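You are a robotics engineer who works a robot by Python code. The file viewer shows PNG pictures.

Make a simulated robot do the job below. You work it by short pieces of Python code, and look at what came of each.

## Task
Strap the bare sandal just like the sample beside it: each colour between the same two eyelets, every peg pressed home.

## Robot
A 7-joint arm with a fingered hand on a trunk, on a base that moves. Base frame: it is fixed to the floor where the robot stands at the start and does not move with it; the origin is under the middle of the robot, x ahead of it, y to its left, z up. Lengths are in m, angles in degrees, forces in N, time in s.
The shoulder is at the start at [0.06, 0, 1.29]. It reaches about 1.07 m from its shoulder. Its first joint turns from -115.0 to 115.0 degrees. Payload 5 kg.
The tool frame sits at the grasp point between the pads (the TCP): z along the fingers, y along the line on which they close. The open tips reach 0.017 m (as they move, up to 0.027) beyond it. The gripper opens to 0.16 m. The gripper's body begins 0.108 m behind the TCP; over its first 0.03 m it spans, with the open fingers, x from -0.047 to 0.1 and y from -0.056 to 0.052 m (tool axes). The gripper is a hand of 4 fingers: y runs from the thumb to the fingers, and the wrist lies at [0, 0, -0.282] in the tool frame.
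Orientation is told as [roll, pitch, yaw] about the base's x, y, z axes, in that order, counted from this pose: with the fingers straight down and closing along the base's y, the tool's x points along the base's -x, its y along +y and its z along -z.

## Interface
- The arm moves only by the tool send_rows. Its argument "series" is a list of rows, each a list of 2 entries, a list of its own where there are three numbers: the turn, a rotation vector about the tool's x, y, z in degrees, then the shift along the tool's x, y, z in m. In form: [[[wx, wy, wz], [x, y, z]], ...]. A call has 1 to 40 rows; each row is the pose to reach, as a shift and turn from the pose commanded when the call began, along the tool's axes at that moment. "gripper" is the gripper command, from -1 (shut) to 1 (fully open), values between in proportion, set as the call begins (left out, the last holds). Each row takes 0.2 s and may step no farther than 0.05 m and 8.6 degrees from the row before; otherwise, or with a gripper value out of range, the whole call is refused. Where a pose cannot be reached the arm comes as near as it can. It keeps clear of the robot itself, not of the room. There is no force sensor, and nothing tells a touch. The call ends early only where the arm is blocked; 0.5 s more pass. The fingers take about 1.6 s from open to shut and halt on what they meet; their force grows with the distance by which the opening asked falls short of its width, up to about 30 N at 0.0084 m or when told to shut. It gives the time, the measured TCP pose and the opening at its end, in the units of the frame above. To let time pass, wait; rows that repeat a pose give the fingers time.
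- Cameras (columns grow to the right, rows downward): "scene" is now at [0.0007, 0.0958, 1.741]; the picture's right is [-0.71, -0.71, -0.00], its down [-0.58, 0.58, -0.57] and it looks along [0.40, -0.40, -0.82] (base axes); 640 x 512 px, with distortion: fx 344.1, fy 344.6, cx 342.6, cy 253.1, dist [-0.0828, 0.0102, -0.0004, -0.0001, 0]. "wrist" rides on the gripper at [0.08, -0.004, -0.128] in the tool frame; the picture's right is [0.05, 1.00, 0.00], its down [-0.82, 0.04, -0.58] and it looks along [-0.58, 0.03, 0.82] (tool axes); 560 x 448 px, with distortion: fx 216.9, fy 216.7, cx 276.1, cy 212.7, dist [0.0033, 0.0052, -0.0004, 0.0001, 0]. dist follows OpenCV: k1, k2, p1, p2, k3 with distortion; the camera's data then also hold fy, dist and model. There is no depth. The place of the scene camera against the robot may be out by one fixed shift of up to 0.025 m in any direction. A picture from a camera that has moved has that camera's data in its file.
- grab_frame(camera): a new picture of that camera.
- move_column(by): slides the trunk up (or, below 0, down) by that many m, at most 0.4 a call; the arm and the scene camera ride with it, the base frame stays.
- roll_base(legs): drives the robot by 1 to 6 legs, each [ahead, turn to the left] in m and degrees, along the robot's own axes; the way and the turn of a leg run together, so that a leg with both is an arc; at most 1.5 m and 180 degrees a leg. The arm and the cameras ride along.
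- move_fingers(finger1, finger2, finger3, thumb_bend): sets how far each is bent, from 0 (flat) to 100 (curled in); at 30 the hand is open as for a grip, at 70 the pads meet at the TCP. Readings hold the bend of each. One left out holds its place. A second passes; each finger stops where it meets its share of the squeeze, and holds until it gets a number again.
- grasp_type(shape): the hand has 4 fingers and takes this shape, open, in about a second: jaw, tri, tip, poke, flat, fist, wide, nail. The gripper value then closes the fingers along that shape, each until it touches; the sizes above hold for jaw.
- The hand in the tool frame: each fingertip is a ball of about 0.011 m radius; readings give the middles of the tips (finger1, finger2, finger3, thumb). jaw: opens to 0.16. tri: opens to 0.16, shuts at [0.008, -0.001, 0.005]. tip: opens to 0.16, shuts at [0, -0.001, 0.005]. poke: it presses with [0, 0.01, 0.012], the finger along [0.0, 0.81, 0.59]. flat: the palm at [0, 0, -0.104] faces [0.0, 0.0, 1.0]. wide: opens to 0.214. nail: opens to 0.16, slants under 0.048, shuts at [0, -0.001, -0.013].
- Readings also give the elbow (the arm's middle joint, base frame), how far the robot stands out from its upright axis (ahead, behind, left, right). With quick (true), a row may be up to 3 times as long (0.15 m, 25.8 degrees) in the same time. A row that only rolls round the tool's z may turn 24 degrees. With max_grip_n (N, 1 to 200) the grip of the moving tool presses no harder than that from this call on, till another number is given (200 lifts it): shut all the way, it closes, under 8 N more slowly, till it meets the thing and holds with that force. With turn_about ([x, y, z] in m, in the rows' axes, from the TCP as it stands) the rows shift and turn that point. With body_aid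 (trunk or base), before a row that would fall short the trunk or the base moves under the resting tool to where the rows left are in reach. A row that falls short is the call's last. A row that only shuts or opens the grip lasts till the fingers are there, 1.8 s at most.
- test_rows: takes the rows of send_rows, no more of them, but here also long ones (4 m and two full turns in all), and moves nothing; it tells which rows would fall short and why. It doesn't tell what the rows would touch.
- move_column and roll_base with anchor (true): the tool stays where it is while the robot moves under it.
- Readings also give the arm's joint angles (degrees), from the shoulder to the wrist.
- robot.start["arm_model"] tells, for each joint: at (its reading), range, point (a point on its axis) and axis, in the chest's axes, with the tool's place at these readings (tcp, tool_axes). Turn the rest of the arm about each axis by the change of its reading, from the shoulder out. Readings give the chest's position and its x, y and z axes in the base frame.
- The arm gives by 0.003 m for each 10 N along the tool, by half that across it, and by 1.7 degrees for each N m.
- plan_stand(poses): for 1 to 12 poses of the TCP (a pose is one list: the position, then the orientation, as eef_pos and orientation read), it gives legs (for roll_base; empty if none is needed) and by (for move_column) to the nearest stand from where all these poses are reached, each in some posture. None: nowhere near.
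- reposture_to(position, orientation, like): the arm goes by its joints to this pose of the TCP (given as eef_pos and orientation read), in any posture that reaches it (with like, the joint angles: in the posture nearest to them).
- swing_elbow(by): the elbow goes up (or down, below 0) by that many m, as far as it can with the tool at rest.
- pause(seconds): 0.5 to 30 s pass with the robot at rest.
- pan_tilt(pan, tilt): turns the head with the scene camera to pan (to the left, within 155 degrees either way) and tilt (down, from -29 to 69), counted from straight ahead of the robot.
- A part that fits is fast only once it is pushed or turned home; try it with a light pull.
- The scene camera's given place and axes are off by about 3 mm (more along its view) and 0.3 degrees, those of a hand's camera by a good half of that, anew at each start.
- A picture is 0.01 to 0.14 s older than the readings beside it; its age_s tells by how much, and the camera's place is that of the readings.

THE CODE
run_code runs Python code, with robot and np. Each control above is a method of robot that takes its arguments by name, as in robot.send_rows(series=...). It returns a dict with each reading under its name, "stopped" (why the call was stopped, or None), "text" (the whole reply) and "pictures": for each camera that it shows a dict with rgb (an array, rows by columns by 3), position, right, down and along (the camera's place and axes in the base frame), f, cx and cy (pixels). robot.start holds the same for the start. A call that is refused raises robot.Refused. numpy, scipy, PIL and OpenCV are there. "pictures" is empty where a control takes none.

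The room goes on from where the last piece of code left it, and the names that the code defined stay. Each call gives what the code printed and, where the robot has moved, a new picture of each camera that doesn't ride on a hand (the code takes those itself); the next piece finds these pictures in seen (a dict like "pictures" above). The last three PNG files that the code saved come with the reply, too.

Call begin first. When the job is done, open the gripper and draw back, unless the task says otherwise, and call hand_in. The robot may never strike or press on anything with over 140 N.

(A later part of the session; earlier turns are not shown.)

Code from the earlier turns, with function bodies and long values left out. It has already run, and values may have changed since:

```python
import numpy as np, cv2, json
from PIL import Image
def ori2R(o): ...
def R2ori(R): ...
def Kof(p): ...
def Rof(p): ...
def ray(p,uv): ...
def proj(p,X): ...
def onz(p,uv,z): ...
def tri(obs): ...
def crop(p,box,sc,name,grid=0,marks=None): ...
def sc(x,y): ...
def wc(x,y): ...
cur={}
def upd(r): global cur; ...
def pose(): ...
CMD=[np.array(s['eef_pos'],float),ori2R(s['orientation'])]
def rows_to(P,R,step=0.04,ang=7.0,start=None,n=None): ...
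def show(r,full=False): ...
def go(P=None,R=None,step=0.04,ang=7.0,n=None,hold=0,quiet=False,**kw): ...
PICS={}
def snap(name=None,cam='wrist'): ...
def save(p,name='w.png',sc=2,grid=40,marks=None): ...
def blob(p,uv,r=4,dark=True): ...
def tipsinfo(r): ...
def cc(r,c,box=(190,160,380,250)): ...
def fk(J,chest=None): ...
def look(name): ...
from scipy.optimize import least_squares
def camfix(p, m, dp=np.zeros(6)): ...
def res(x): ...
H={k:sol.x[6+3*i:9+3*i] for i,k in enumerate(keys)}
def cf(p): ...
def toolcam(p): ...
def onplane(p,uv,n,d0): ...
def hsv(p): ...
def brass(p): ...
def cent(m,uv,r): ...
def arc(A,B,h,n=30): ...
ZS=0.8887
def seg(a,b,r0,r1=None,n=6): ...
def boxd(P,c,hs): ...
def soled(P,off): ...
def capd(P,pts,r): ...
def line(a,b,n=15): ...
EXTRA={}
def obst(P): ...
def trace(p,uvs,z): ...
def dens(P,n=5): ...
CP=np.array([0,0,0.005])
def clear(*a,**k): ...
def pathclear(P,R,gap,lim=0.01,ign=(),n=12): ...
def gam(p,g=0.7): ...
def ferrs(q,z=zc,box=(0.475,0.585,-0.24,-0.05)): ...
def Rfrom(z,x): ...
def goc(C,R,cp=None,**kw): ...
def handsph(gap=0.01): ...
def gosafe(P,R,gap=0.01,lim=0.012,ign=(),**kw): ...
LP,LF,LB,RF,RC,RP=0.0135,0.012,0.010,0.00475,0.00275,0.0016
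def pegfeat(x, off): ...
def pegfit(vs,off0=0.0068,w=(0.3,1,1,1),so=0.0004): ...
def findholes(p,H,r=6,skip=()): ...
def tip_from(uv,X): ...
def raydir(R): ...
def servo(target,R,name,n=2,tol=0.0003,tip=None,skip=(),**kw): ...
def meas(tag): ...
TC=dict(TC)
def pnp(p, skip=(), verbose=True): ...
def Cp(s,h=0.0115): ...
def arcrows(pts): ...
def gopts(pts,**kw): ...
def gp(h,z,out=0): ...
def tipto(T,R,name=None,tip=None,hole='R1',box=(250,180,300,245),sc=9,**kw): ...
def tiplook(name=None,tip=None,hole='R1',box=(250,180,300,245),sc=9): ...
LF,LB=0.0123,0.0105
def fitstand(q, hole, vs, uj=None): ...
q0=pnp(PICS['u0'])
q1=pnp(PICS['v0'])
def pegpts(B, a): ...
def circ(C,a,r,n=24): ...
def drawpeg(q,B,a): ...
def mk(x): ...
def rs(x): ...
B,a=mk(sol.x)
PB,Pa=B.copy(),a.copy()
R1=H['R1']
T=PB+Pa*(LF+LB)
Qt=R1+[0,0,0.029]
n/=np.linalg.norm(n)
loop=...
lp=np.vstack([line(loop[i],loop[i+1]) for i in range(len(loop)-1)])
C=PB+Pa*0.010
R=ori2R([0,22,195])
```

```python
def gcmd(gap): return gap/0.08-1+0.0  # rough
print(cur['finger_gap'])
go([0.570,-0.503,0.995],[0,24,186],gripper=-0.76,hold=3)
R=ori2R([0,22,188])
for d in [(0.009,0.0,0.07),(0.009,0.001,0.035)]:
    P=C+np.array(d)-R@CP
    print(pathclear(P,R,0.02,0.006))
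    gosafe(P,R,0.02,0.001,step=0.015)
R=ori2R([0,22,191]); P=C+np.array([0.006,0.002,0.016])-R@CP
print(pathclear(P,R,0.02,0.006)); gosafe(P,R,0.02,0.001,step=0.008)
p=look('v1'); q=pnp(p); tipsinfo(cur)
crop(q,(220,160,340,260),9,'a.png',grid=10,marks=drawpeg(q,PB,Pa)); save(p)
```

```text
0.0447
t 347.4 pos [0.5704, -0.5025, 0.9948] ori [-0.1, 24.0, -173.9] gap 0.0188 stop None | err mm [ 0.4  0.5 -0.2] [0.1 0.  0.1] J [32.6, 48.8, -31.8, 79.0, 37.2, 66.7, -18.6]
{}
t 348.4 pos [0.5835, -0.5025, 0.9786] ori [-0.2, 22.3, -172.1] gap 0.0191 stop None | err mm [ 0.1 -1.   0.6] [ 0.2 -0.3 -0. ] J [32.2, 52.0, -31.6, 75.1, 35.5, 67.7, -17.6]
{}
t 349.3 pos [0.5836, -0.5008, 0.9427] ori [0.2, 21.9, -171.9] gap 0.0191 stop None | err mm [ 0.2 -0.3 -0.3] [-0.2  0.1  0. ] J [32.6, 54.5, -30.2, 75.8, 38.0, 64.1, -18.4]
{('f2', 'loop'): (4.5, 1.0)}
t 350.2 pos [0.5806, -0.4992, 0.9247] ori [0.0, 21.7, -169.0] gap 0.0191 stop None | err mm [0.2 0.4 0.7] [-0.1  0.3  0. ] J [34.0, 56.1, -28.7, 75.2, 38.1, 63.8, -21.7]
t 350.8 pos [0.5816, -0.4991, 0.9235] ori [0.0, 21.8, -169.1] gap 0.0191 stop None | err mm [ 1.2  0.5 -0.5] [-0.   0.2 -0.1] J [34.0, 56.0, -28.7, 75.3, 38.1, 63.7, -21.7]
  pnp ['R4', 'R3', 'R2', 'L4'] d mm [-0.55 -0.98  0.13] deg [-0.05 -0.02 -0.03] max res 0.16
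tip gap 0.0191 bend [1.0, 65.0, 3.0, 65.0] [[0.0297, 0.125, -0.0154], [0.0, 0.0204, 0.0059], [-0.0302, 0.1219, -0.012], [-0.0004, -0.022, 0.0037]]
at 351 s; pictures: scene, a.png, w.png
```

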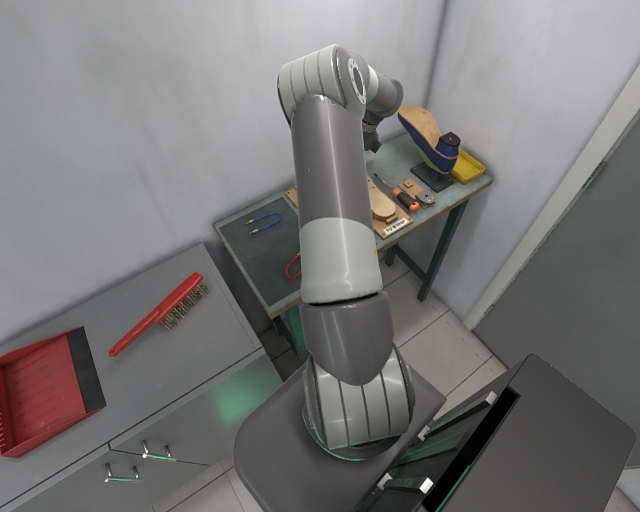

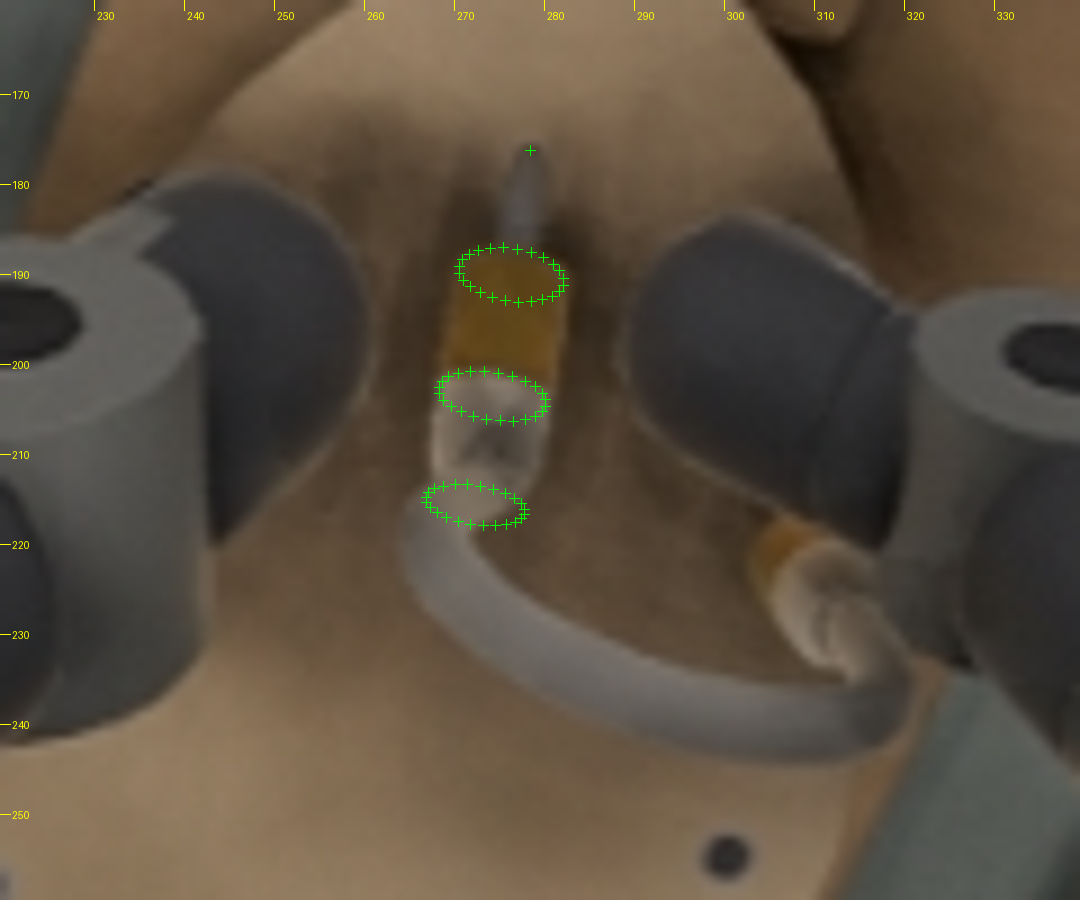

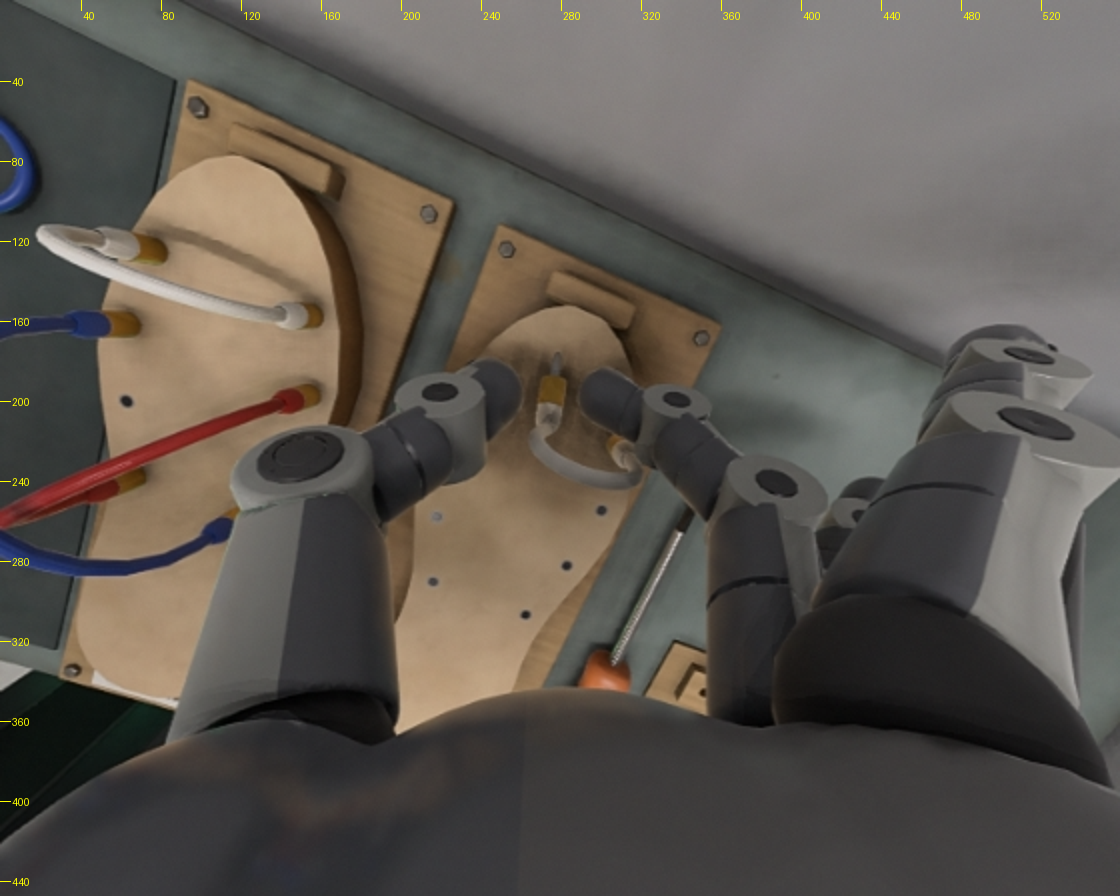

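```python
b=q['P']-CMD[0]; print('bias',b*1000)
R=ori2R([0,22,194]); 
go(C+np.array([0.003,0.0015,0.007])-R@CP-b,R,step=0.005)
go(C+np.array([0.0005,0.0012,0.0])-R@CP-b,R,step=0.004,hold=1)
p=look('v2'); q=pnp(p); print('pinch',q['P']+q['R']@CP,'want',C)
crop(q,(220,160,340,260),9,'a.png',grid=10,marks=drawpeg(q,PB,Pa))
```

```text
bias [ 0.04373945 -0.73159047 -0.12906712]
t 351.5 pos [0.5795, -0.4989, 0.9152] ori [0.2, 21.8, -166.2] gap 0.0191 stop None | err mm [2.1 0.6 0. ] [-0.2  0.1 -0.3] J [35.1, 56.9, -27.6, 74.4, 37.3, 64.4, -24.6]
t 352.2 pos [0.5756, -0.4991, 0.9093] ori [0.1, 21.8, -166.2] gap 0.0192 stop None | err mm [0.7 0.7 1.1] [-0.1  0.2 -0.2] J [35.4, 57.3, -27.3, 74.8, 37.9, 63.7, -25.1]
t 353.0 pos [0.5756, -0.4992, 0.9093] ori [0.1, 21.8, -166.2] gap 0.0196 stop None | err mm [0.7 0.6 1.1] [-0.1  0.2 -0.2] J [35.4, 57.3, -27.3, 74.8, 37.9, 63.7, -25.1]
  pnp ['R4', 'R3', 'R2', 'L4'] d mm [-0.08 -0.49 -0.3 ] deg [-0.02 -0.1  -0.  ] max res 0.22
pinch [ 0.57697598 -0.49953833  0.90379256] want [ 0.57625169 -0.50124491  0.90339076]
at 353 s; pictures: scene, a.png
```

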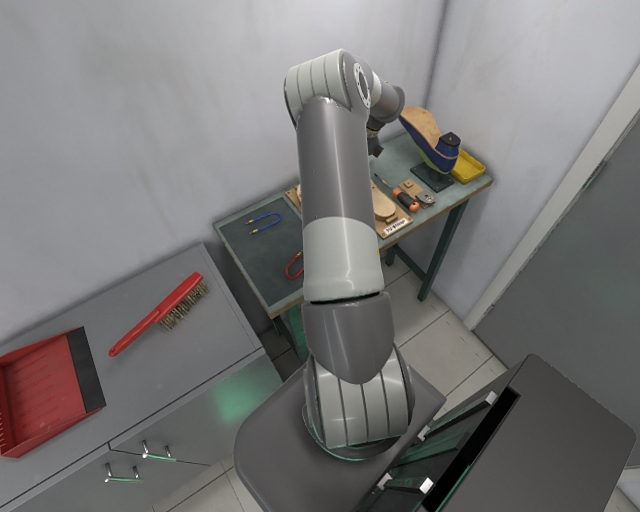

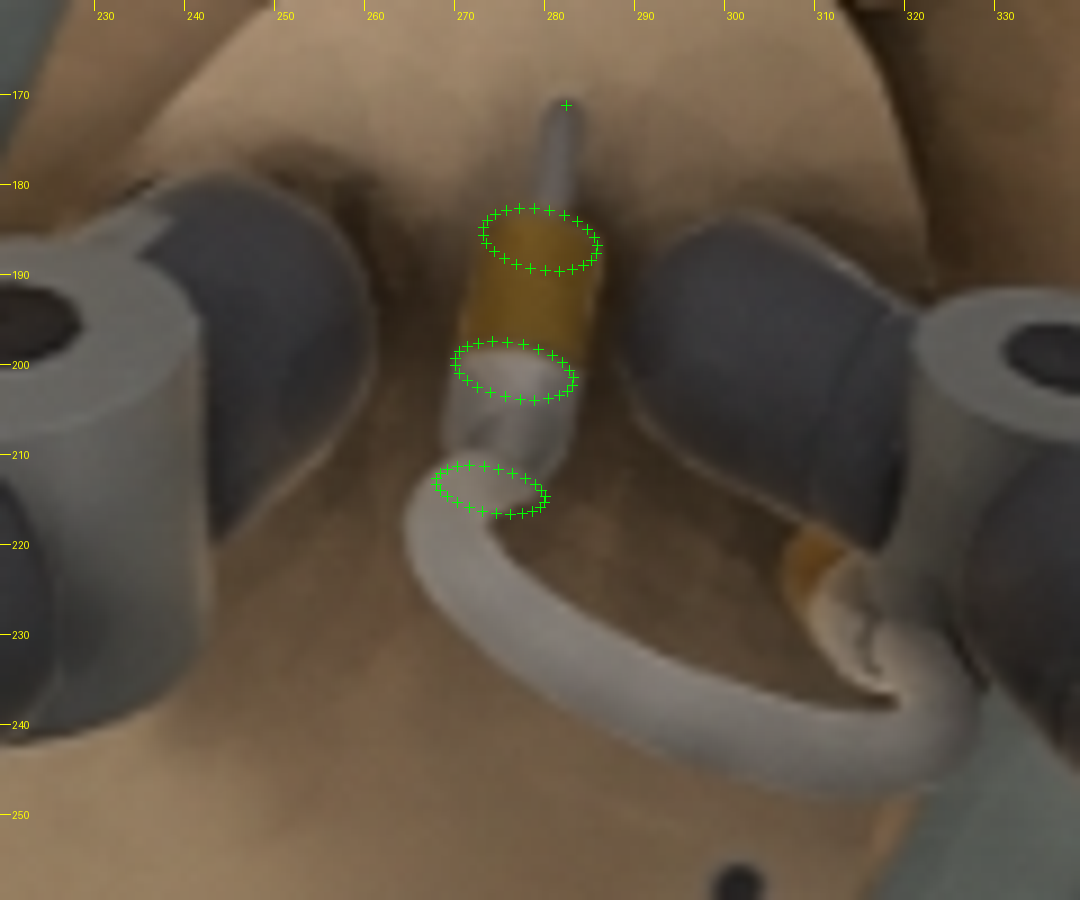

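```python
go(CMD[0]+[-0.0004,0,-0.0006],hold=1,quiet=True)
go(hold=7,gripper=-1,max_grip_n=3)
p=look('v3'); q=pnp(p); tipsinfo(cur)
A=crop(q,(240,160,320,240),7,None,grid=10)
go(CMD[0]+[-0.002,0.006,0.008],step=0.005,hold=1)
p=look('v4'); q=pnp(p); tipsinfo(cur)
Bm=crop(q,(240,160,320,240),7,None,grid=10)
def side(ims,name='a.png'):
    im=Image.new('RGB',(sum(i.width for i in ims),max(i.height for i in ims))); x=0
    for i in ims: im.paste(i,(x,0)); x+=i.width
    im.save(name)
side([A,Bm])
```

```text
t 355.7 pos [0.575, -0.4983, 0.9092] ori [0.1, 21.8, -166.2] gap 0.0068 stop None | err mm [0.5 1.5 1.6] [-0.1  0.2 -0.2] J [35.5, 57.2, -27.2, 75.0, 37.9, 63.7, -25.3]
t 356.3 pos [0.575, -0.4983, 0.9092] ori [0.1, 21.8, -166.2] gap 0.0068 stop None | err mm [0.5 1.5 1.6] [-0.1  0.2 -0.2] J [35.5, 57.2, -27.2, 75.0, 37.9, 63.7, -25.3]
  pnp ['R4', 'R3', 'L4'] d mm [-1.06 -1.48 -0.45] deg [-0.02 -0.04  0.08] max res 0.08
tip gap 0.0068 bend [14.0, 69.0, 14.0, 68.0] [[0.0293, 0.1109, -0.0041], [0.0001, 0.0131, 0.0068], [-0.0299, 0.1114, -0.0033], [0.0, -0.016, 0.0045]]
t 357.3 pos [0.5732, -0.4929, 0.9154] ori [0.2, 21.8, -166.2] gap 0.0067 stop None | err mm [ 0.7  0.9 -0.2] [-0.2  0.1 -0.3] J [34.8, 55.8, -27.4, 76.7, 37.8, 63.3, -25.2]
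t 357.9 pos [0.5735, -0.493, 0.9154] ori [0.1, 21.8, -166.2] gap 0.0067 stop None | err mm [ 1.   0.8 -0.2] [-0.1  0.2 -0.2] J [34.8, 55.8, -27.4, 76.6, 37.8, 63.3, -25.2]
  pnp ['R4', 'R3', 'L4'] d mm [-0.14 -0.65  0.02] deg [-0.01  0.01  0.04] max res 0.04
tip gap 0.0067 bend [14.0, 69.0, 14.0, 68.0] [[0.0293, 0.1109, -0.0041], [0.0001, 0.0131, 0.0068], [-0.0299, 0.1114, -0.0033], [0.0, -0.016, 0.0045]]
at 359 s; pictures: scene, a.png
```

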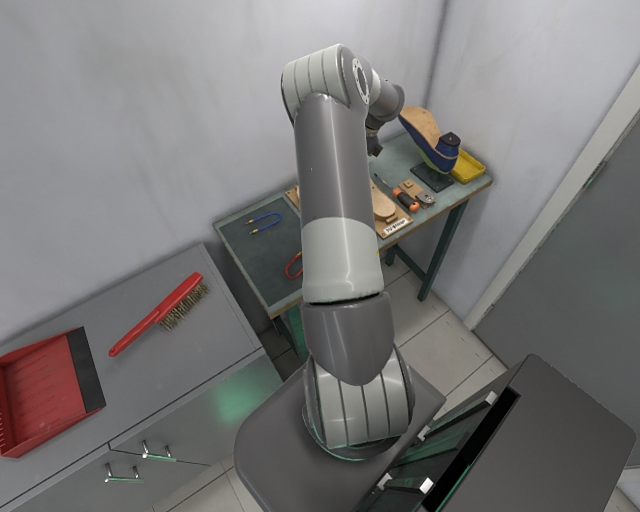

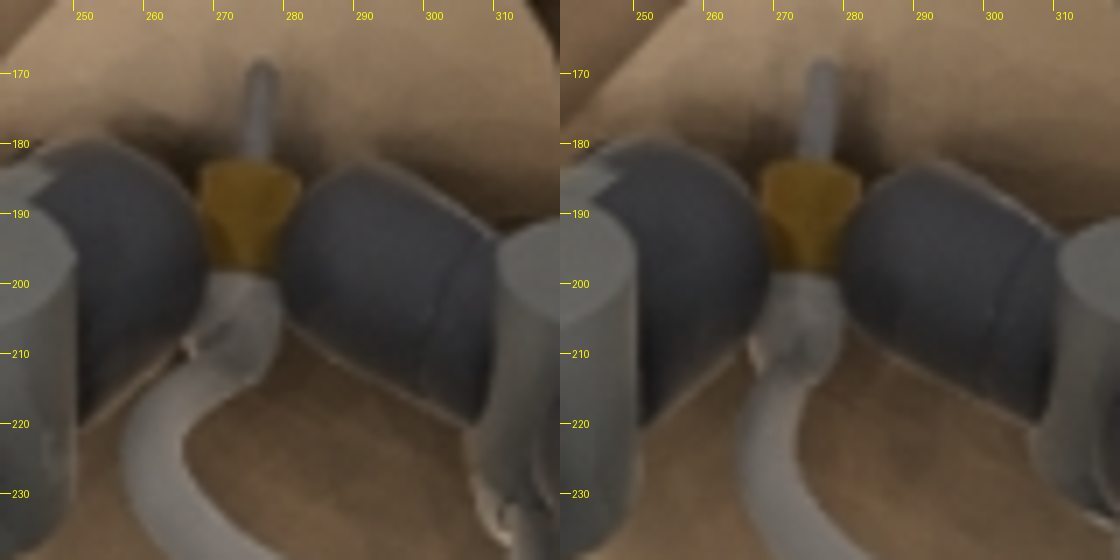

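```python
EXTRA.pop('loop',None)
q3=pnp(PICS['v3']); q2=pnp(PICS['v2'])
for qq in (q2,q3):
    Bt=qq['R'].T@(PB-qq['P']); at=qq['R'].T@Pa; print(Bt,at, 'tipc',Bt-at*(LP-RP), proj(TC,[Bt-at*(LP-RP),Bt,Bt+at*LF]).round(1))
# refit in tool frame
def fitheld(tipuv,vB,uB,vJ,ang0,off0=0.0,w=0.08):
    # peg axis in tool frame; ang = angle of pin direction from tool +z toward tool +x ; off = offset of the axis from CP
    def mod(x):
        d=np.array([np.sin(x[0]),x[3],np.cos(x[0])]); d/=np.linalg.norm(d); n=np.array([np.cos(x[0]),0,-np.sin(x[0])])
        B=np.array([0,x[4],0.0055])+n*x[2]+d*x[1]; c=TC['position']-B; m=c-d*(c@d); m/=np.linalg.norm(m)
        return B,-d,proj(TC,[B+d*(LP-RP),B+m*RF,B-m*RF,B-d*LF+m*RF,B])
    def rs(x):
        B,a,m=mod(x); return np.r_[(m[0]-tipuv)/0.3,(min(m[1,1],m[2,1]) -vB)/0.4 if m[0,1]<200 else (max(m[1,1],m[2,1]) -vB)/0.4,(m[3,1]-vJ)/0.4,(m[4,0]-uB)/0.3,(x[0]-ang0)/w,(x[2]-off0)/0.0005]
    sol=least_squares(rs,[ang0,0.01,off0,0,0],x_scale=[.1,.001,.001,.1,.001]); B,a,m=mod(sol.x)
    print(' ang',np.degrees(sol.x[0]).round(1),'s',(sol.x[1]*1e3).round(1),'off',(sol.x[2]*1e3).round(1),'side',np.degrees(sol.x[3]).round(1),'y',(sol.x[4]*1e3).round(1),'res',sol.fun.round(1))
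    return B,a
Bt,at=fitheld([276.8,170.4],182.6,275.6,198.6,np.radians(90-36.7-22),-0.0003)
tipc=Bt-at*(LP-RP); print(tipc)
L1=H['L1']
for yaw in (186,192,198):
  for pit in (-2,3,8):
    R=ori2R([0,pit,yaw]); P=L1+[0,0,0.002]-R@tipc
    print(yaw,pit,P.round(4),np.degrees(np.arcsin((R@at)[2])).round(0),clear(P,R,0.007,0.012))
```

```text
pnp ['R4', 'R3', 'L4'] d mm [-1.06 -1.48 -0.45] deg [-0.02 -0.04  0.08] max res 0.08
  pnp ['R4', 'R3', 'R2', 'L4'] d mm [-0.08 -0.49 -0.3 ] deg [-0.02 -0.1  -0.  ] max res 0.22
[0.00389791 0.00294779 0.01345172] [-0.50784327 -0.14633983 -0.84892866] tipc [0.00994124 0.00468924 0.02355397] [[282.1 173. ]
 [279.5 186.2]
 [276.6 200.8]]
[0.00484814 0.00343671 0.01416607] [-0.50840949 -0.14760185 -0.84837108] tipc [0.01089822 0.00519318 0.02426169] [[282.8 171.4]
 [280.2 184.6]
 [277.4 199.2]]
 ang 38.1 s 8.7 off -0.3 side 2.3 y -0.3 res [-0.   0.4 -0.5  0.   0.   1.5  0.1]
[0.01246694 0.00050237 0.02186058]
186 -2 [ 0.5618 -0.4739  0.9131] 54.0 [(-3.0, 'cam', 'wall'), (7.4, 'f2', 'sole'), (7.4, 'th', 'sole')]
186 3 [ 0.5599 -0.4741  0.912 ] 49.0 [(6.3, 'f2', 'sole'), (6.3, 'th', 'sole'), (10.3, 'cam', 'wall')]
186 8 [ 0.5581 -0.4743  0.9107] 44.0 [(5.0, 'th', 'sole'), (5.1, 'f2', 'sole'), (11.7, 'f2', 'Qpeg')]
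192 -2 [ 0.5619 -0.4752  0.9131] 54.0 [(-1.8, 'cam', 'wall'), (7.4, 'f2', 'sole'), (7.4, 'th', 'sole')]
192 3 [ 0.5601 -0.4755  0.912 ] 49.0 [(6.3, 'f2', 'sole'), (6.3, 'th', 'sole'), (11.0, 'cam', 'wall'), (11.5, 'f2', 'Qpeg')]
192 8 [ 0.5583 -0.4759  0.9107] 44.0 [(5.0, 'th', 'sole'), (5.1, 'f2', 'sole'), (10.3, 'f2', 'Qpeg')]
198 -2 [ 0.5622 -0.4763  0.9131] 54.0 [(0.1, 'cam', 'wall'), (7.4, 'f2', 'sole'), (7.4, 'th', 'sole'), (11.2, 'f1', 'wall')]
198 3 [ 0.5604 -0.4769  0.912 ] 49.0 [(6.3, 'f2', 'sole'), (6.3, 'th', 'sole'), (11.6, 'f2', 'Qpeg')]
198 8 [ 0.5587 -0.4775  0.9107] 44.0 [(5.0, 'th', 'sole'), (5.1, 'f2', 'sole'), (9.7, 'f2', 'Qpeg')]
at 359 s; pictures: none, as the robot has not moved
```

```python
Bt,at=fitheld([276.8,170.4],182.6,275.6,198.6,np.radians(90-36.7-22),-0.0003,w=0.04)
tipc=Bt-at*(LP-RP); print(tipc)
R=ori2R([0,2,192]); 
def rayd(R,tipc):
    d=R@(tipc-TC['position']); return d/np.linalg.norm(d)
HC=L1+[0,0,0.0003]
b=np.array([0.0,-0.0007,0.0])
P=HC-rayd(R,tipc)*0.008-R@tipc-b
print(pathclear(P,R,0.007,0.008))
go(P,R,step=0.006,ang=4,hold=1)
def tl(name,hole,tipc,box=(255,150,300,205),sc=12):
    p=look(name); q=pnp(p,skip=(hole,)); T=q['P']+q['R']@tipc
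    print(' tip-hole mm',((T-H[hole])*1e3).round(1),'hole px',proj(q,H[hole]).round(1),'tip px',proj(q,T).round(1),'bias',((q['P']-CMD[0])*1e3).round(1),'gap',cur['finger_gap'])
    return q,crop(gam(q,0.7),box,sc,None,grid=5,marks=proj(q,[H[hole],T]))
q,A=tl('v5','L1',tipc); A.save('a.png'); save(q)
```

```text
ang 36.9 s 8.7 off -0.2 side 2.2 y -0.3 res [-0.1  1.1 -0.7 -0.6  0.1  2.4  0.2]
[0.01221029 0.00049762 0.02207719]
{('f2', 'Qpeg'): (3.1, 0.08), ('cam', 'wall'): (5.7, 1.0)}
t 363.0 pos [0.564, -0.4728, 0.9175] ori [0.2, 2.0, -168.0] gap 0.0066 stop None | err mm [ 0.4  1.1 -0.6] [-0.2 -0.  -0. ] J [22.7, 60.3, -38.7, 69.7, 19.8, 72.7, -7.4]
t 363.6 pos [0.5642, -0.4727, 0.9174] ori [0.1, 2.0, -167.9] gap 0.0066 stop None | err mm [ 0.6  1.2 -0.7] [-0.1 -0.   0.1] J [22.8, 60.3, -38.7, 69.7, 19.8, 72.7, -7.5]
  pnp ['R4', 'L4'] d mm [-0.57 -1.1   0.37] deg [-0.01  0.04  0.04] max res 0.04
 tip-hole mm [2.6 1.  7.7] hole px [[277.1 170.3]] tip px [[276.8 170.7]] bias [-0.3 -0.5  0. ] gap 0.0066
at 364 s; pictures: scene, a.png, w.png
```

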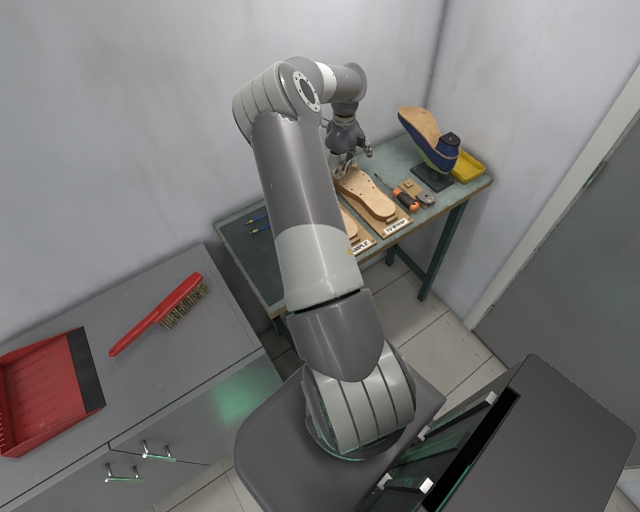

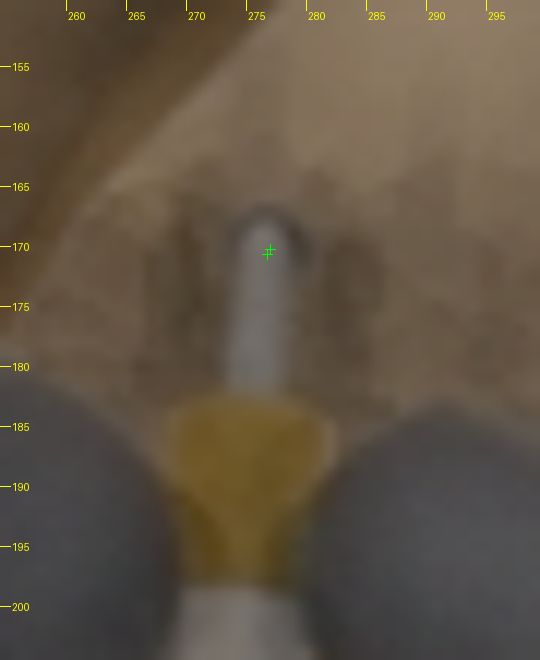

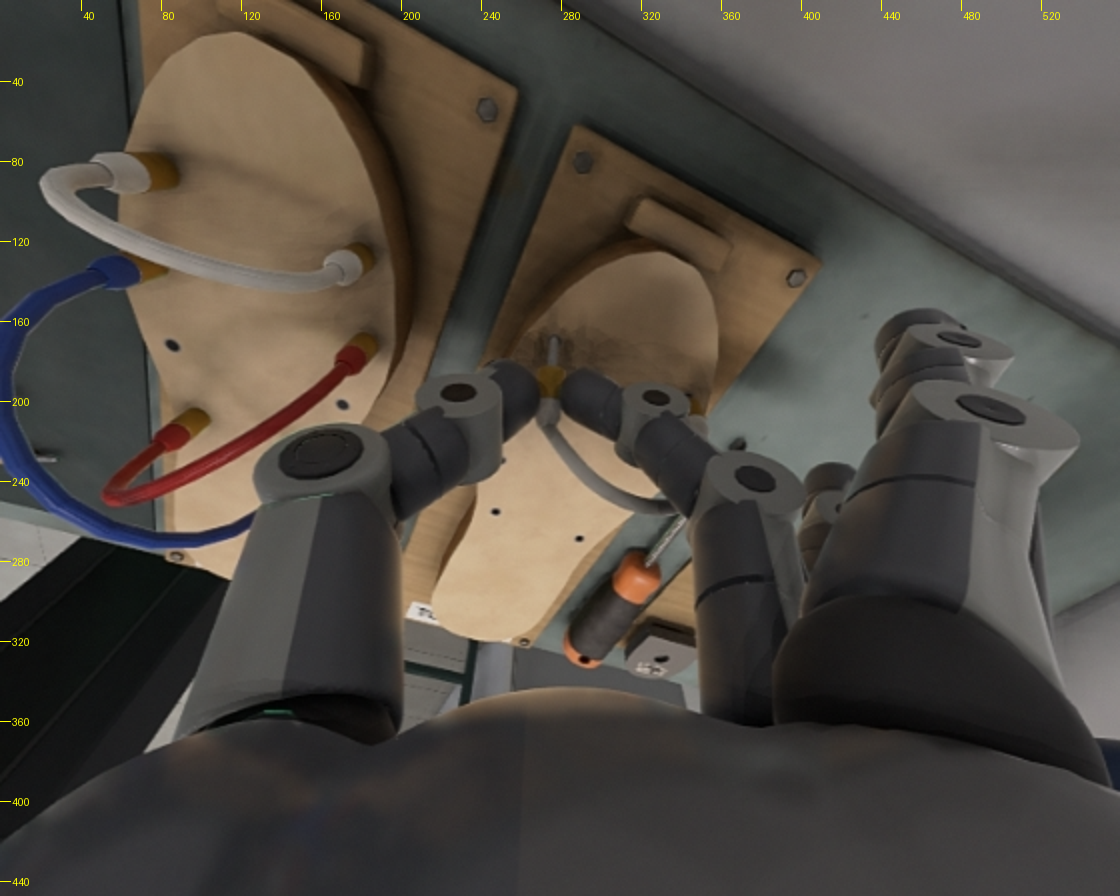

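```python
b=np.array([-0.0002,-0.0005,0.0])
ims=[]
for i,d in enumerate((0.003,-0.0008)):
    go(HC-rayd(R,tipc)*d-R@tipc-b,R,step=0.002,hold=1,quiet=True)
    q,A=tl('v6%d'%i,'L1',tipc); ims.append(A)
side(ims)
```

```text
t 365.2 pos [0.5627, -0.474, 0.9134] ori [0.2, 2.0, -167.9] gap 0.0066 stop None | err mm [ 0.7  0.6 -0.1] [-0.2 -0.   0.1] J [22.9, 60.6, -38.5, 69.8, 20.1, 72.1, -7.6]
  pnp ['R4', 'L4'] d mm [-0.33 -0.91  0.15] deg [-0.    0.02  0.04] max res 0.04
 tip-hole mm [1.3 0.2 3.2] hole px [[276.5 170.8]] tip px [[276.8 170.7]] bias [ 0.  -0.6  0.1] gap 0.0066
t 366.6 pos [0.5616, -0.4737, 0.9118] ori [0.2, 2.0, -167.9] gap 0.0066 stop None | err mm [1.  1.3 1.8] [-0.2 -0.   0.1] J [23.1, 60.8, -38.4, 70.1, 20.4, 71.6, -7.7]
  pnp ['R4', 'L4'] d mm [-0.28 -1.86 -0.65] deg [ 0.05 -0.04  0.05] max res 0.22
 tip-hole mm [ 0.7 -0.2  0.7] hole px [[276.3 171.1]] tip px [[276.8 170.7]] bias [ 0.7 -0.6  1.2] gap 0.0066
at 367 s; pictures: scene, a.png
```

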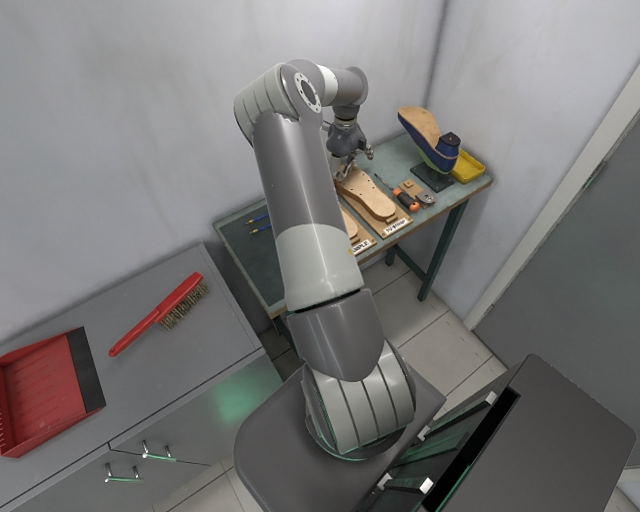

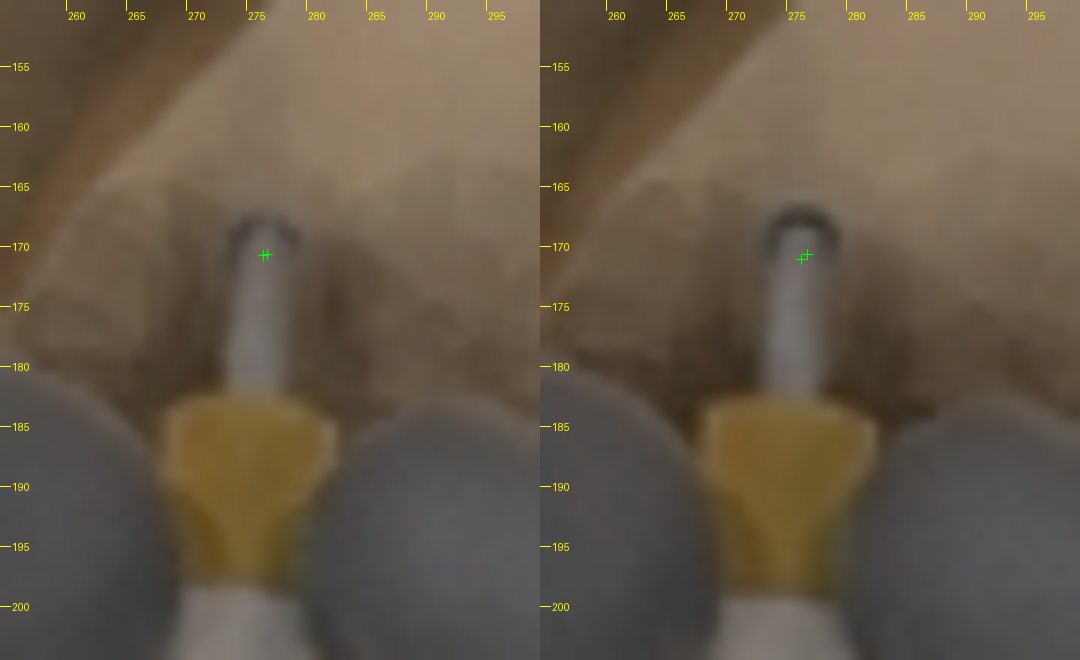

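```python
CP2=np.array([0,0,0.0055])
Cn=q['P']+q['R']@CP2; v=Cn-HC; rad=np.linalg.norm(v); inc=np.degrees(np.arcsin(v[2]/rad)); print(v*1e3,rad,inc)
hd=np.array([np.cos(np.radians(12)),np.sin(np.radians(12)),0])
def vault(HC,hd,rad,i0,i1,p0,p1,yaw,n,b,**kw):
    pts=[]
    for t in np.linspace(0,1,n+1)[1:]:
        i=np.radians(i0+(i1-i0)*t); R=ori2R([0,p0+(p1-p0)*t,yaw])
        C=HC+rad*(-hd*np.cos(i)+np.array([0,0,np.sin(i)]))
        pts.append((C-R@CP2-b,R))
    return pts
pts=vault(HC,hd,rad-0.0008,inc,72,2,8,192,6,b)
print(clear(*pts[-1],0.007,0.008))
gopts(pts+[pts[-1]])
q,A=tl('v7','L1',tipc,box=(255,160,300,215)); A.save('a.png')
```

```text
[-11.96532844  -2.3218817   16.57024627] 0.020570203715221953 53.66302294427939
[(7.7, 'f2', 'sole'), (7.7, 'th', 'sole')]
t 368.5 pos [0.5682, -0.4741, 0.9146] ori [0.0, 8.0, -167.9] gap 0.0066 stop None | err mm [1.2 0.  1.3] [-0.   0.   0.1] J [24.7, 58.5, -36.7, 73.5, 26.7, 68.3, -12.0]
t 369.2 pos [0.5682, -0.4741, 0.9146] ori [0.0, 8.0, -167.9] gap 0.0066 stop None | err mm [1.2 0.  1.3] [-0.   0.   0.1] J [24.7, 58.5, -36.7, 73.5, 26.7, 68.3, -12.0]
  pnp ['R4', 'L4'] d mm [-0.56 -0.65  0.01] deg [0.   0.01 0.02] max res 0.08
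 tip-hole mm [8.5 1.1 5. ] hole px [[275.3 179.5]] tip px [[276.8 170.7]] bias [ 0.1 -0.6  0.7] gap 0.0066
at 370 s; pictures: scene, a.png
```

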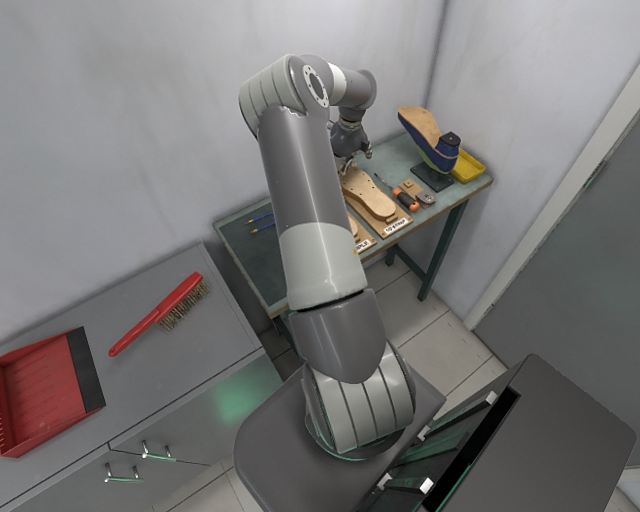

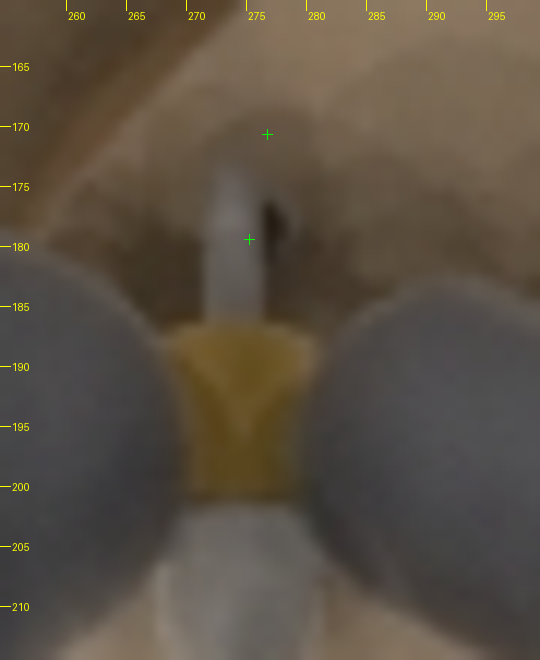

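```python
side([crop(gam(PICS[k],0.65),(245,155,315,265),8,None,grid=10) for k in ('v61','v7')])
save(PICS['v7']); tipsinfo(cur)
```

```text
tip gap 0.0066 bend [14.0, 69.0, 14.0, 68.0] [[0.0293, 0.1109, -0.0041], [0.0001, 0.0131, 0.0068], [-0.0299, 0.1114, -0.0033], [0.0, -0.016, 0.0045]]
at 370 s; pictures: a.png, w.png
```

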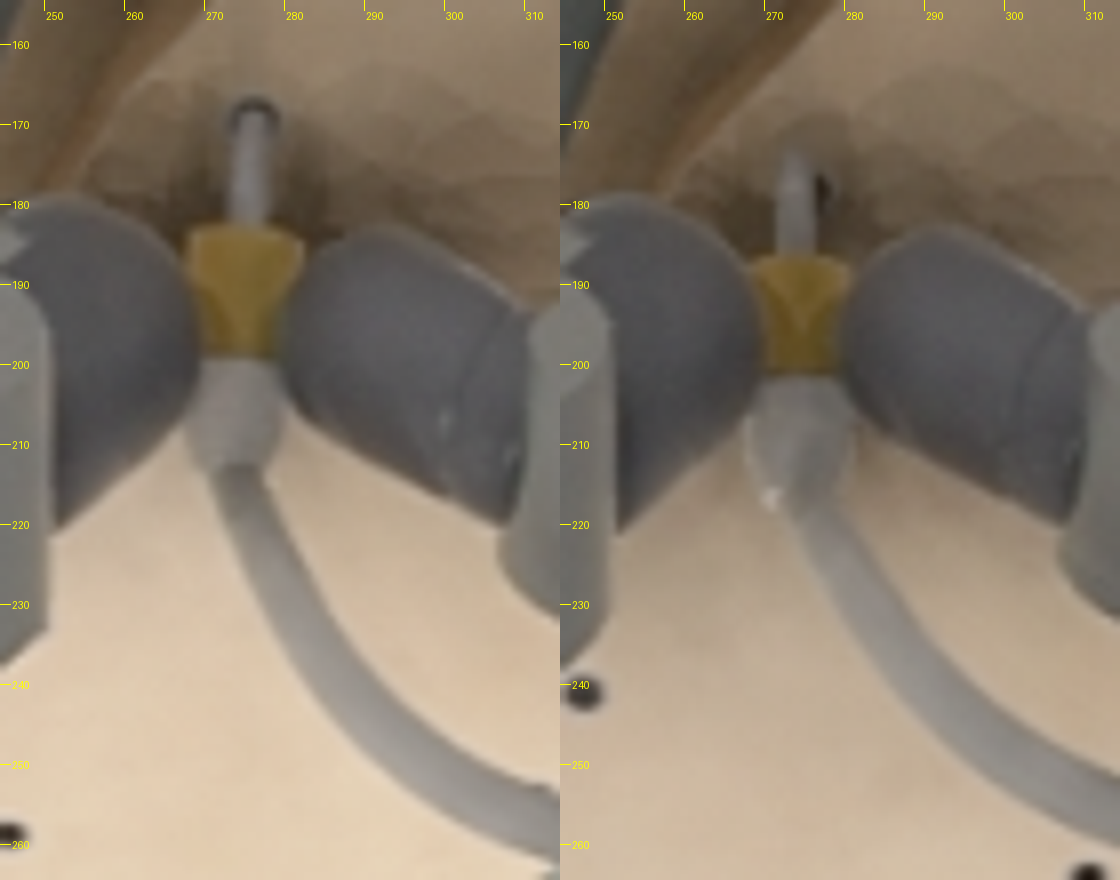

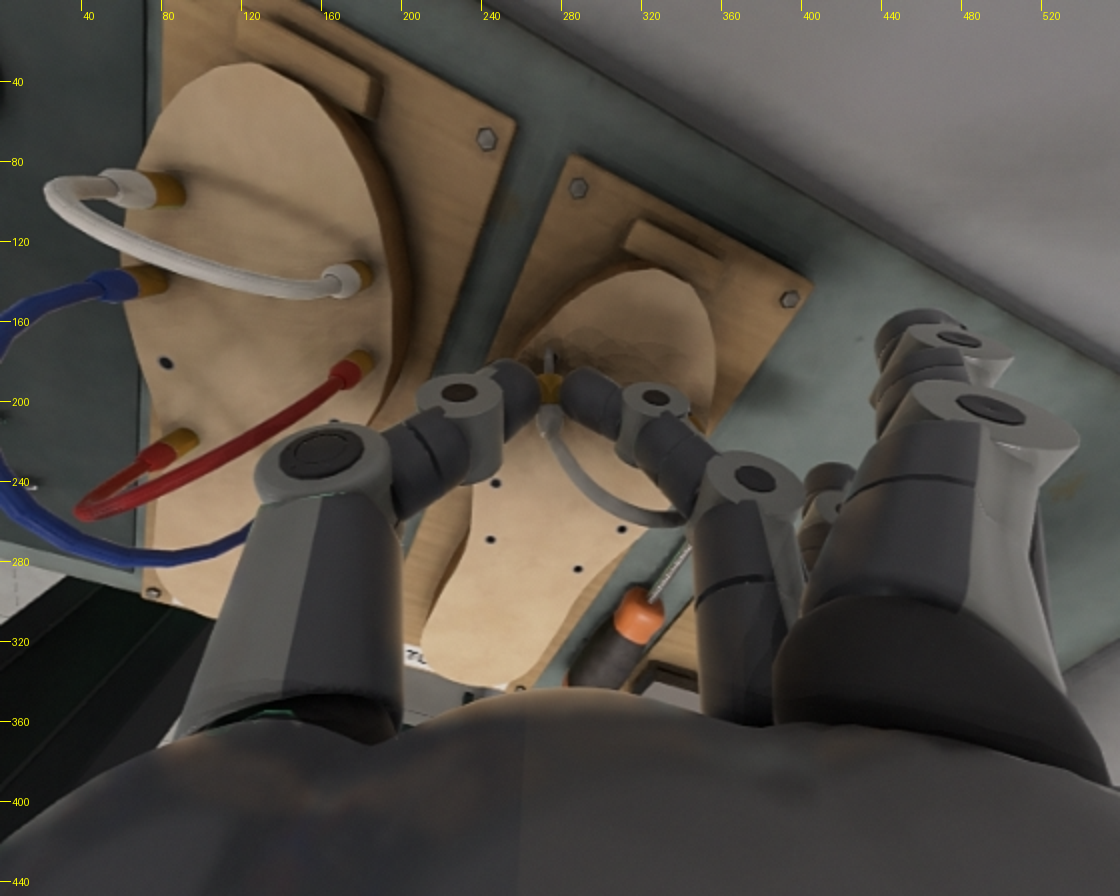

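```python
q=pnp(PICS['v7'],skip=('L1',))
Cn=q['P']+q['R']@CP2
for h in (0.0016,0.003,0.005):
    T=onz(q,(273.8,174.6),ZS+h); v=Cn-T
    print(h,((T-L1)*1e3).round(1),'len',np.linalg.norm(v).round(4),'inc',np.degrees(np.arcsin(v[2]/np.linalg.norm(v))).round(1))
for a0 in (15,22,30,37):
    Bt2,at2=fitheld([273.8,174.6],186.3,274.3,201.5,np.radians(a0),-0.0003,w=0.01)
    print(a0,proj(TC,[Bt2+at2*(LF+LB)]).round(1), (q['P']+q['R']@(Bt2-at2*(LP-RP))-L1).round(4))
print(proj(TC,[Bt+at*(LF+LB)]).round(1))
```

```text
pnp ['R4', 'L4'] d mm [-0.56 -0.65  0.01] deg [0.   0.01 0.02] max res 0.08
0.0016 [4.  2.2 1.5] len 0.021 inc 60.5
0.003 [4.4 2.4 2.9] len 0.02 inc 57.4
0.005 [5.  2.5 4.9] len 0.0187 inc 52.5
 ang 19.4 s 5.7 off 0.8 side -3.9 y -0.3 res [-0.4 10.  -3.4 -7.9  0.3  7.7  2.2]
15 [[276. 215.]] [0.0026 0.002  0.0045]
 ang 24.6 s 5.8 off 0.4 side -3.7 y -0.4 res [-0.2  6.3 -2.7 -4.6  0.1  4.5  1.4]
22 [[275.6 216.5]] [0.0036 0.0022 0.0051]
 ang 30.8 s 5.9 off -0.1 side -3.7 y -0.4 res [-0.   2.2 -1.7 -1.   0.   1.3  0.4]
30 [[275.4 217.9]] [0.0047 0.0025 0.0059]
 ang 36.5 s 5.9 off -0.5 side -3.8 y -0.4 res [-0.  -1.1 -0.6  2.   0.  -0.9 -0.4]
37 [[275.4 218.8]] [0.0058 0.0027 0.0067]
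[[273.3 214.9]]
at 370 s; pictures: none, as the robot has not moved
```

```python
Bt,at=fitheld([273.8,174.6],186.3,274.3,201.5,np.radians(34),-0.0003,w=0.04)
tipc=Bt-at*(LP-RP); print(tipc)
R=ori2R([0,2,198])
P=HC-rayd(R,tipc)*0.006-R@tipc-b
print(pathclear(P,R,0.007,0.008))
go(CMD[0]+[-0.002,0,0.003],step=0.003,quiet=True)
go(P,R,step=0.004,ang=3,hold=1)
q,A=tl('v8','L1',tipc,box=(255,160,300,225)); A.save('a.png')
```

```text
ang 34.0 s 5.9 off -0.3 side -3.7 y -0.4 res [-0.   0.3 -1.1  0.7  0.  -0.  -0.1]
[ 0.00964997 -0.0015892   0.02041721]
{('f2', 'sole'): (7.8, 0.08), ('th', 'sole'): (7.8, 0.08), ('cam', 'wall'): (4.3, 1.0), ('f1', 'wall'): (7.6, 1.0)}
t 374.8 pos [0.5662, -0.4768, 0.9138] ori [-0.1, 1.8, -161.8] gap 0.0066 stop None | err mm [-0.3 -0.2 -0.9] [0.  0.2 0.2] J [23.5, 61.2, -38.2, 67.9, 19.0, 73.7, -13.1]
t 375.4 pos [0.5664, -0.4769, 0.9137] ori [-0.1, 1.8, -161.9] gap 0.0066 stop None | err mm [-0.1 -0.3 -1. ] [0.  0.2 0.1] J [23.5, 61.2, -38.2, 67.9, 19.0, 73.7, -13.1]
  pnp ['R4', 'L4'] d mm [-0.56 -0.26  0.29] deg [0.   0.03 0.02] max res 0.03
 tip-hole mm [1.7 0.9 5.6] hole px [[274.2 174.1]] tip px [[273.8 174.7]] bias [-0.6 -0.4 -0.2] gap 0.0066
at 375 s; pictures: scene, a.png
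```

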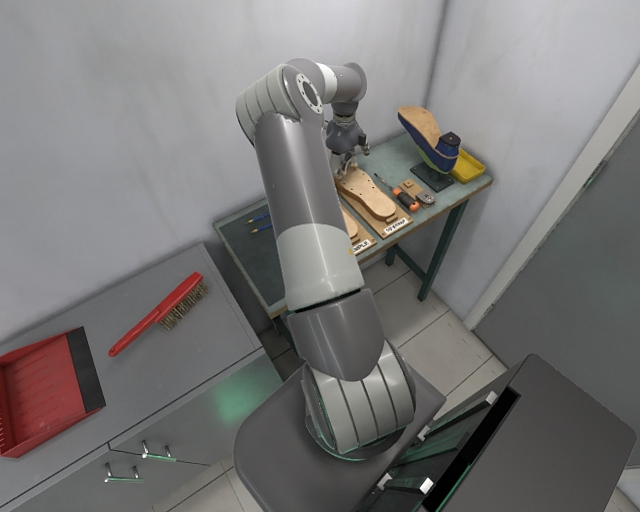

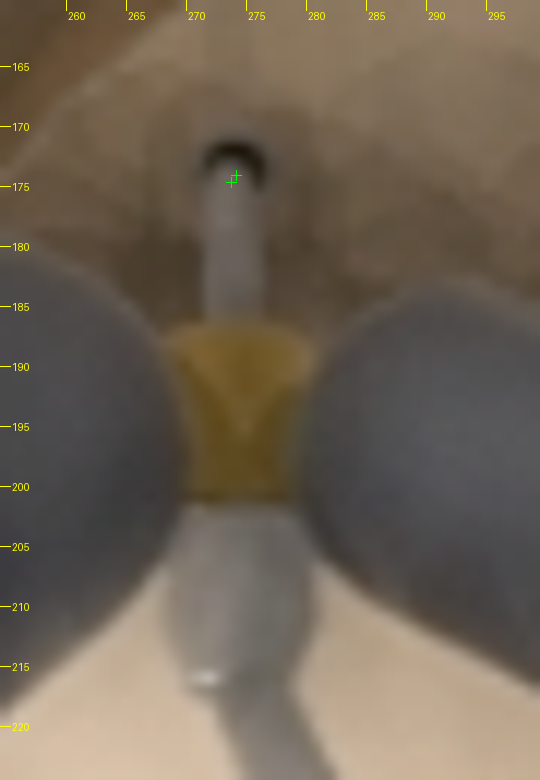

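```python
b=np.array([-0.0005,-0.0004,0.0])
go(HC+[0.0003,0,0]-rayd(R,tipc)*(-0.0005)-R@tipc-b,R,step=0.002,hold=1,quiet=True)
q,A=tl('v9','L1',tipc,box=(250,160,305,235),sc=9)
go(hold=3,gripper=-0.85,max_grip_n=200,quiet=True)
q,Bm=tl('v10','L1',tipc,box=(250,160,305,235),sc=9)
side([A,Bm])
```

```text
t 377.2 pos [0.5645, -0.4777, 0.9097] ori [-0.1, 1.8, -161.9] gap 0.0067 stop None | err mm [-0.2 -0.1  1. ] [0.  0.2 0.1] J [23.8, 61.7, -38.0, 68.0, 19.4, 73.0, -13.1]
  pnp ['R4', 'L4'] d mm [-0.12 -0.62 -0.26] deg [ 0.   -0.02  0.02] max res 0.08
 tip-hole mm [ 0.3 -0.3  0.1] hole px [[273.3 174.9]] tip px [[273.8 174.7]] bias [-0.2 -0.7  0.3] gap 0.0067
t 379.2 pos [0.5658, -0.4773, 0.908] ori [-0.1, 1.8, -161.9] gap 0.0099 stop None | err mm [ 1.1  0.3 -0.7] [0.  0.2 0.1] J [23.7, 61.7, -37.9, 68.0, 19.4, 73.0, -13.1]
  pnp ['R4', 'L4'] d mm [-0.26 -0.69  0.03] deg [-0.01  0.01  0.01] max res 0.06
 tip-hole mm [ 0.8 -0.2 -0.5] hole px [[273.2 175.8]] tip px [[273.8 174.7]] bias [ 0.3 -0.5 -0.3] gap 0.0099
at 379 s; pictures: scene, a.png
```

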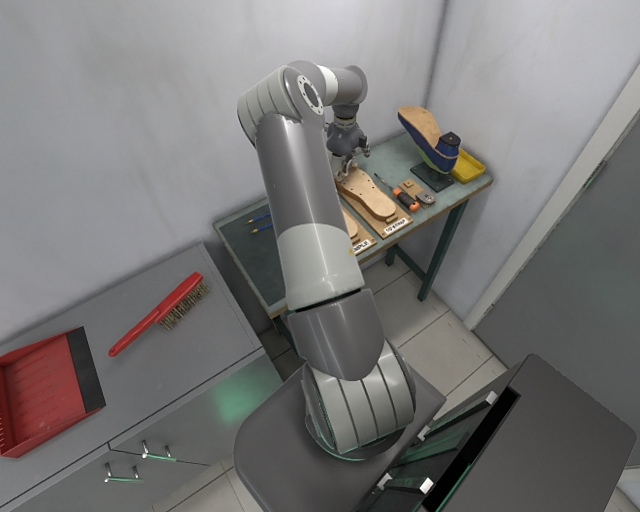

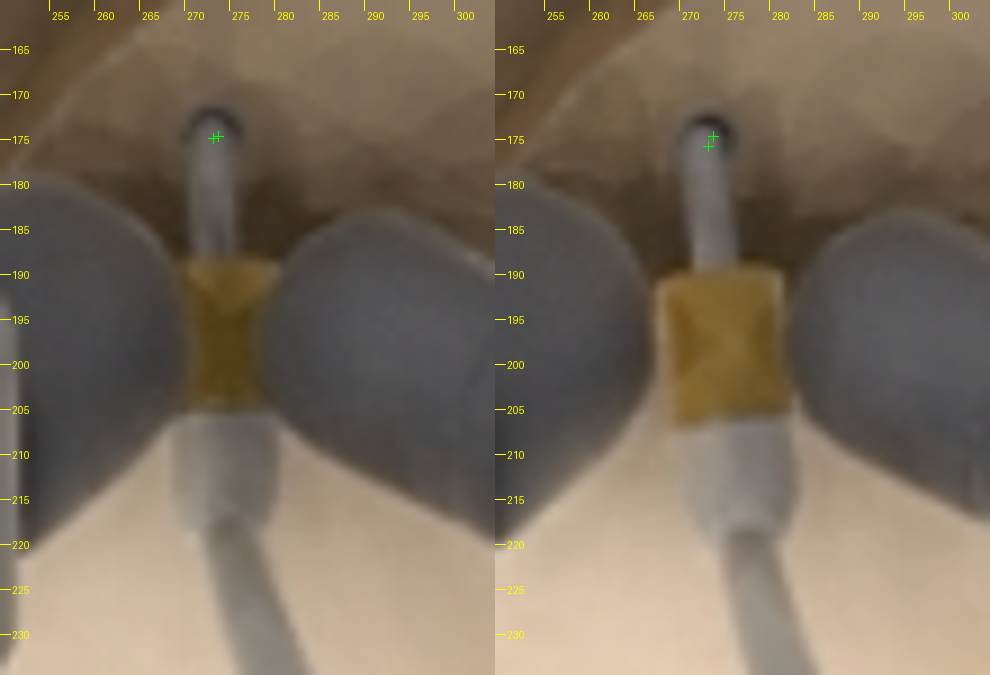

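```python
def fitlean(q,hole,vB,vJ,uJ,inc0=45,hd0=18,dz=0.0003):
    def mod(x):
        a=np.array([-np.cos(x[0])*np.cos(x[1]),-np.cos(x[0])*np.sin(x[1]),np.sin(x[0])]); T=H[hole]+[0,0,dz]+a*x[2]
        B=T+a*(LP-RP); c=q['position']-B; m=c-a*(c@a); m/=np.linalg.norm(m)
        return B,a,proj(q,[B+m*RF,B+a*LF+m*RF,B+a*LF])
    def rs(x):
        B,a,m=mod(x); return np.r_[(m[0,1]-vB)/0.4,(m[1,1]-vJ)/0.3,(m[2,0]-uJ)/0.3,x[2]/0.0004]
    sol=least_squares(rs,[np.radians(inc0),np.radians(hd0),0],x_scale=[.1,.1,.001]); B,a,m=mod(sol.x)
    sd=np.sqrt(np.diag(np.linalg.inv(sol.jac.T@sol.jac)))
    print(' inc',np.degrees(sol.x[0]).round(1),'+-',np.degrees(sd[0]).round(1),'head',np.degrees(sol.x[1]).round(1),'ax',(sol.x[2]*1e3).round(1),sol.fun.round(1))
    return B,a
B,a=fitlean(q,'L1',189.2,206.0,275.3)
Cn=q['P']+q['R']@CP2; print('pinch s',(Cn-B)@a,'off',(Cn-B-a*((Cn-B)@a)))
crop(gam(q,0.7),(250,160,305,235),12,'a.png',grid=5,marks=drawpeg(q,B,a))
for k,(vB,vJ,uJ) in dict(v61=(182.6,199.4,274.4),v9=(188,205.5,274)).items():
    qq=pnp(PICS[k],skip=('L1',),verbose=False); B_,a_=fitlean(qq,'L1',vB,vJ,uJ); Cn=qq['P']+qq['R']@CP2; print(k,'pinch s',(Cn-B_)@a_,'off',(Cn-B_-a_*((Cn-B_)@a_)))
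```

```text
inc 44.7 +- 2.5 head 26.5 ax -0.0 [ 0.1 -0.1 -0.  -0. ]
pinch s 0.004647046931153008 off [0.00220408 0.00038233 0.00216374]
 inc 49.3 +- 2.0 head 9.8 ax -0.1 [ 1.1 -0.6  0.  -0.4]
v61 pinch s 0.008751620330922631 off [ 1.22100405e-03 -4.28668106e-05  1.02975312e-03]
 inc 43.1 +- 2.7 head 23.1 ax -0.1 [ 1.2 -0.7 -0.  -0.3]
v9 pinch s 0.0053691825564665795 off [ 2.71149185e-03 -7.77218060e-05  2.63275389e-03]
at 379 s; pictures: a.png
```

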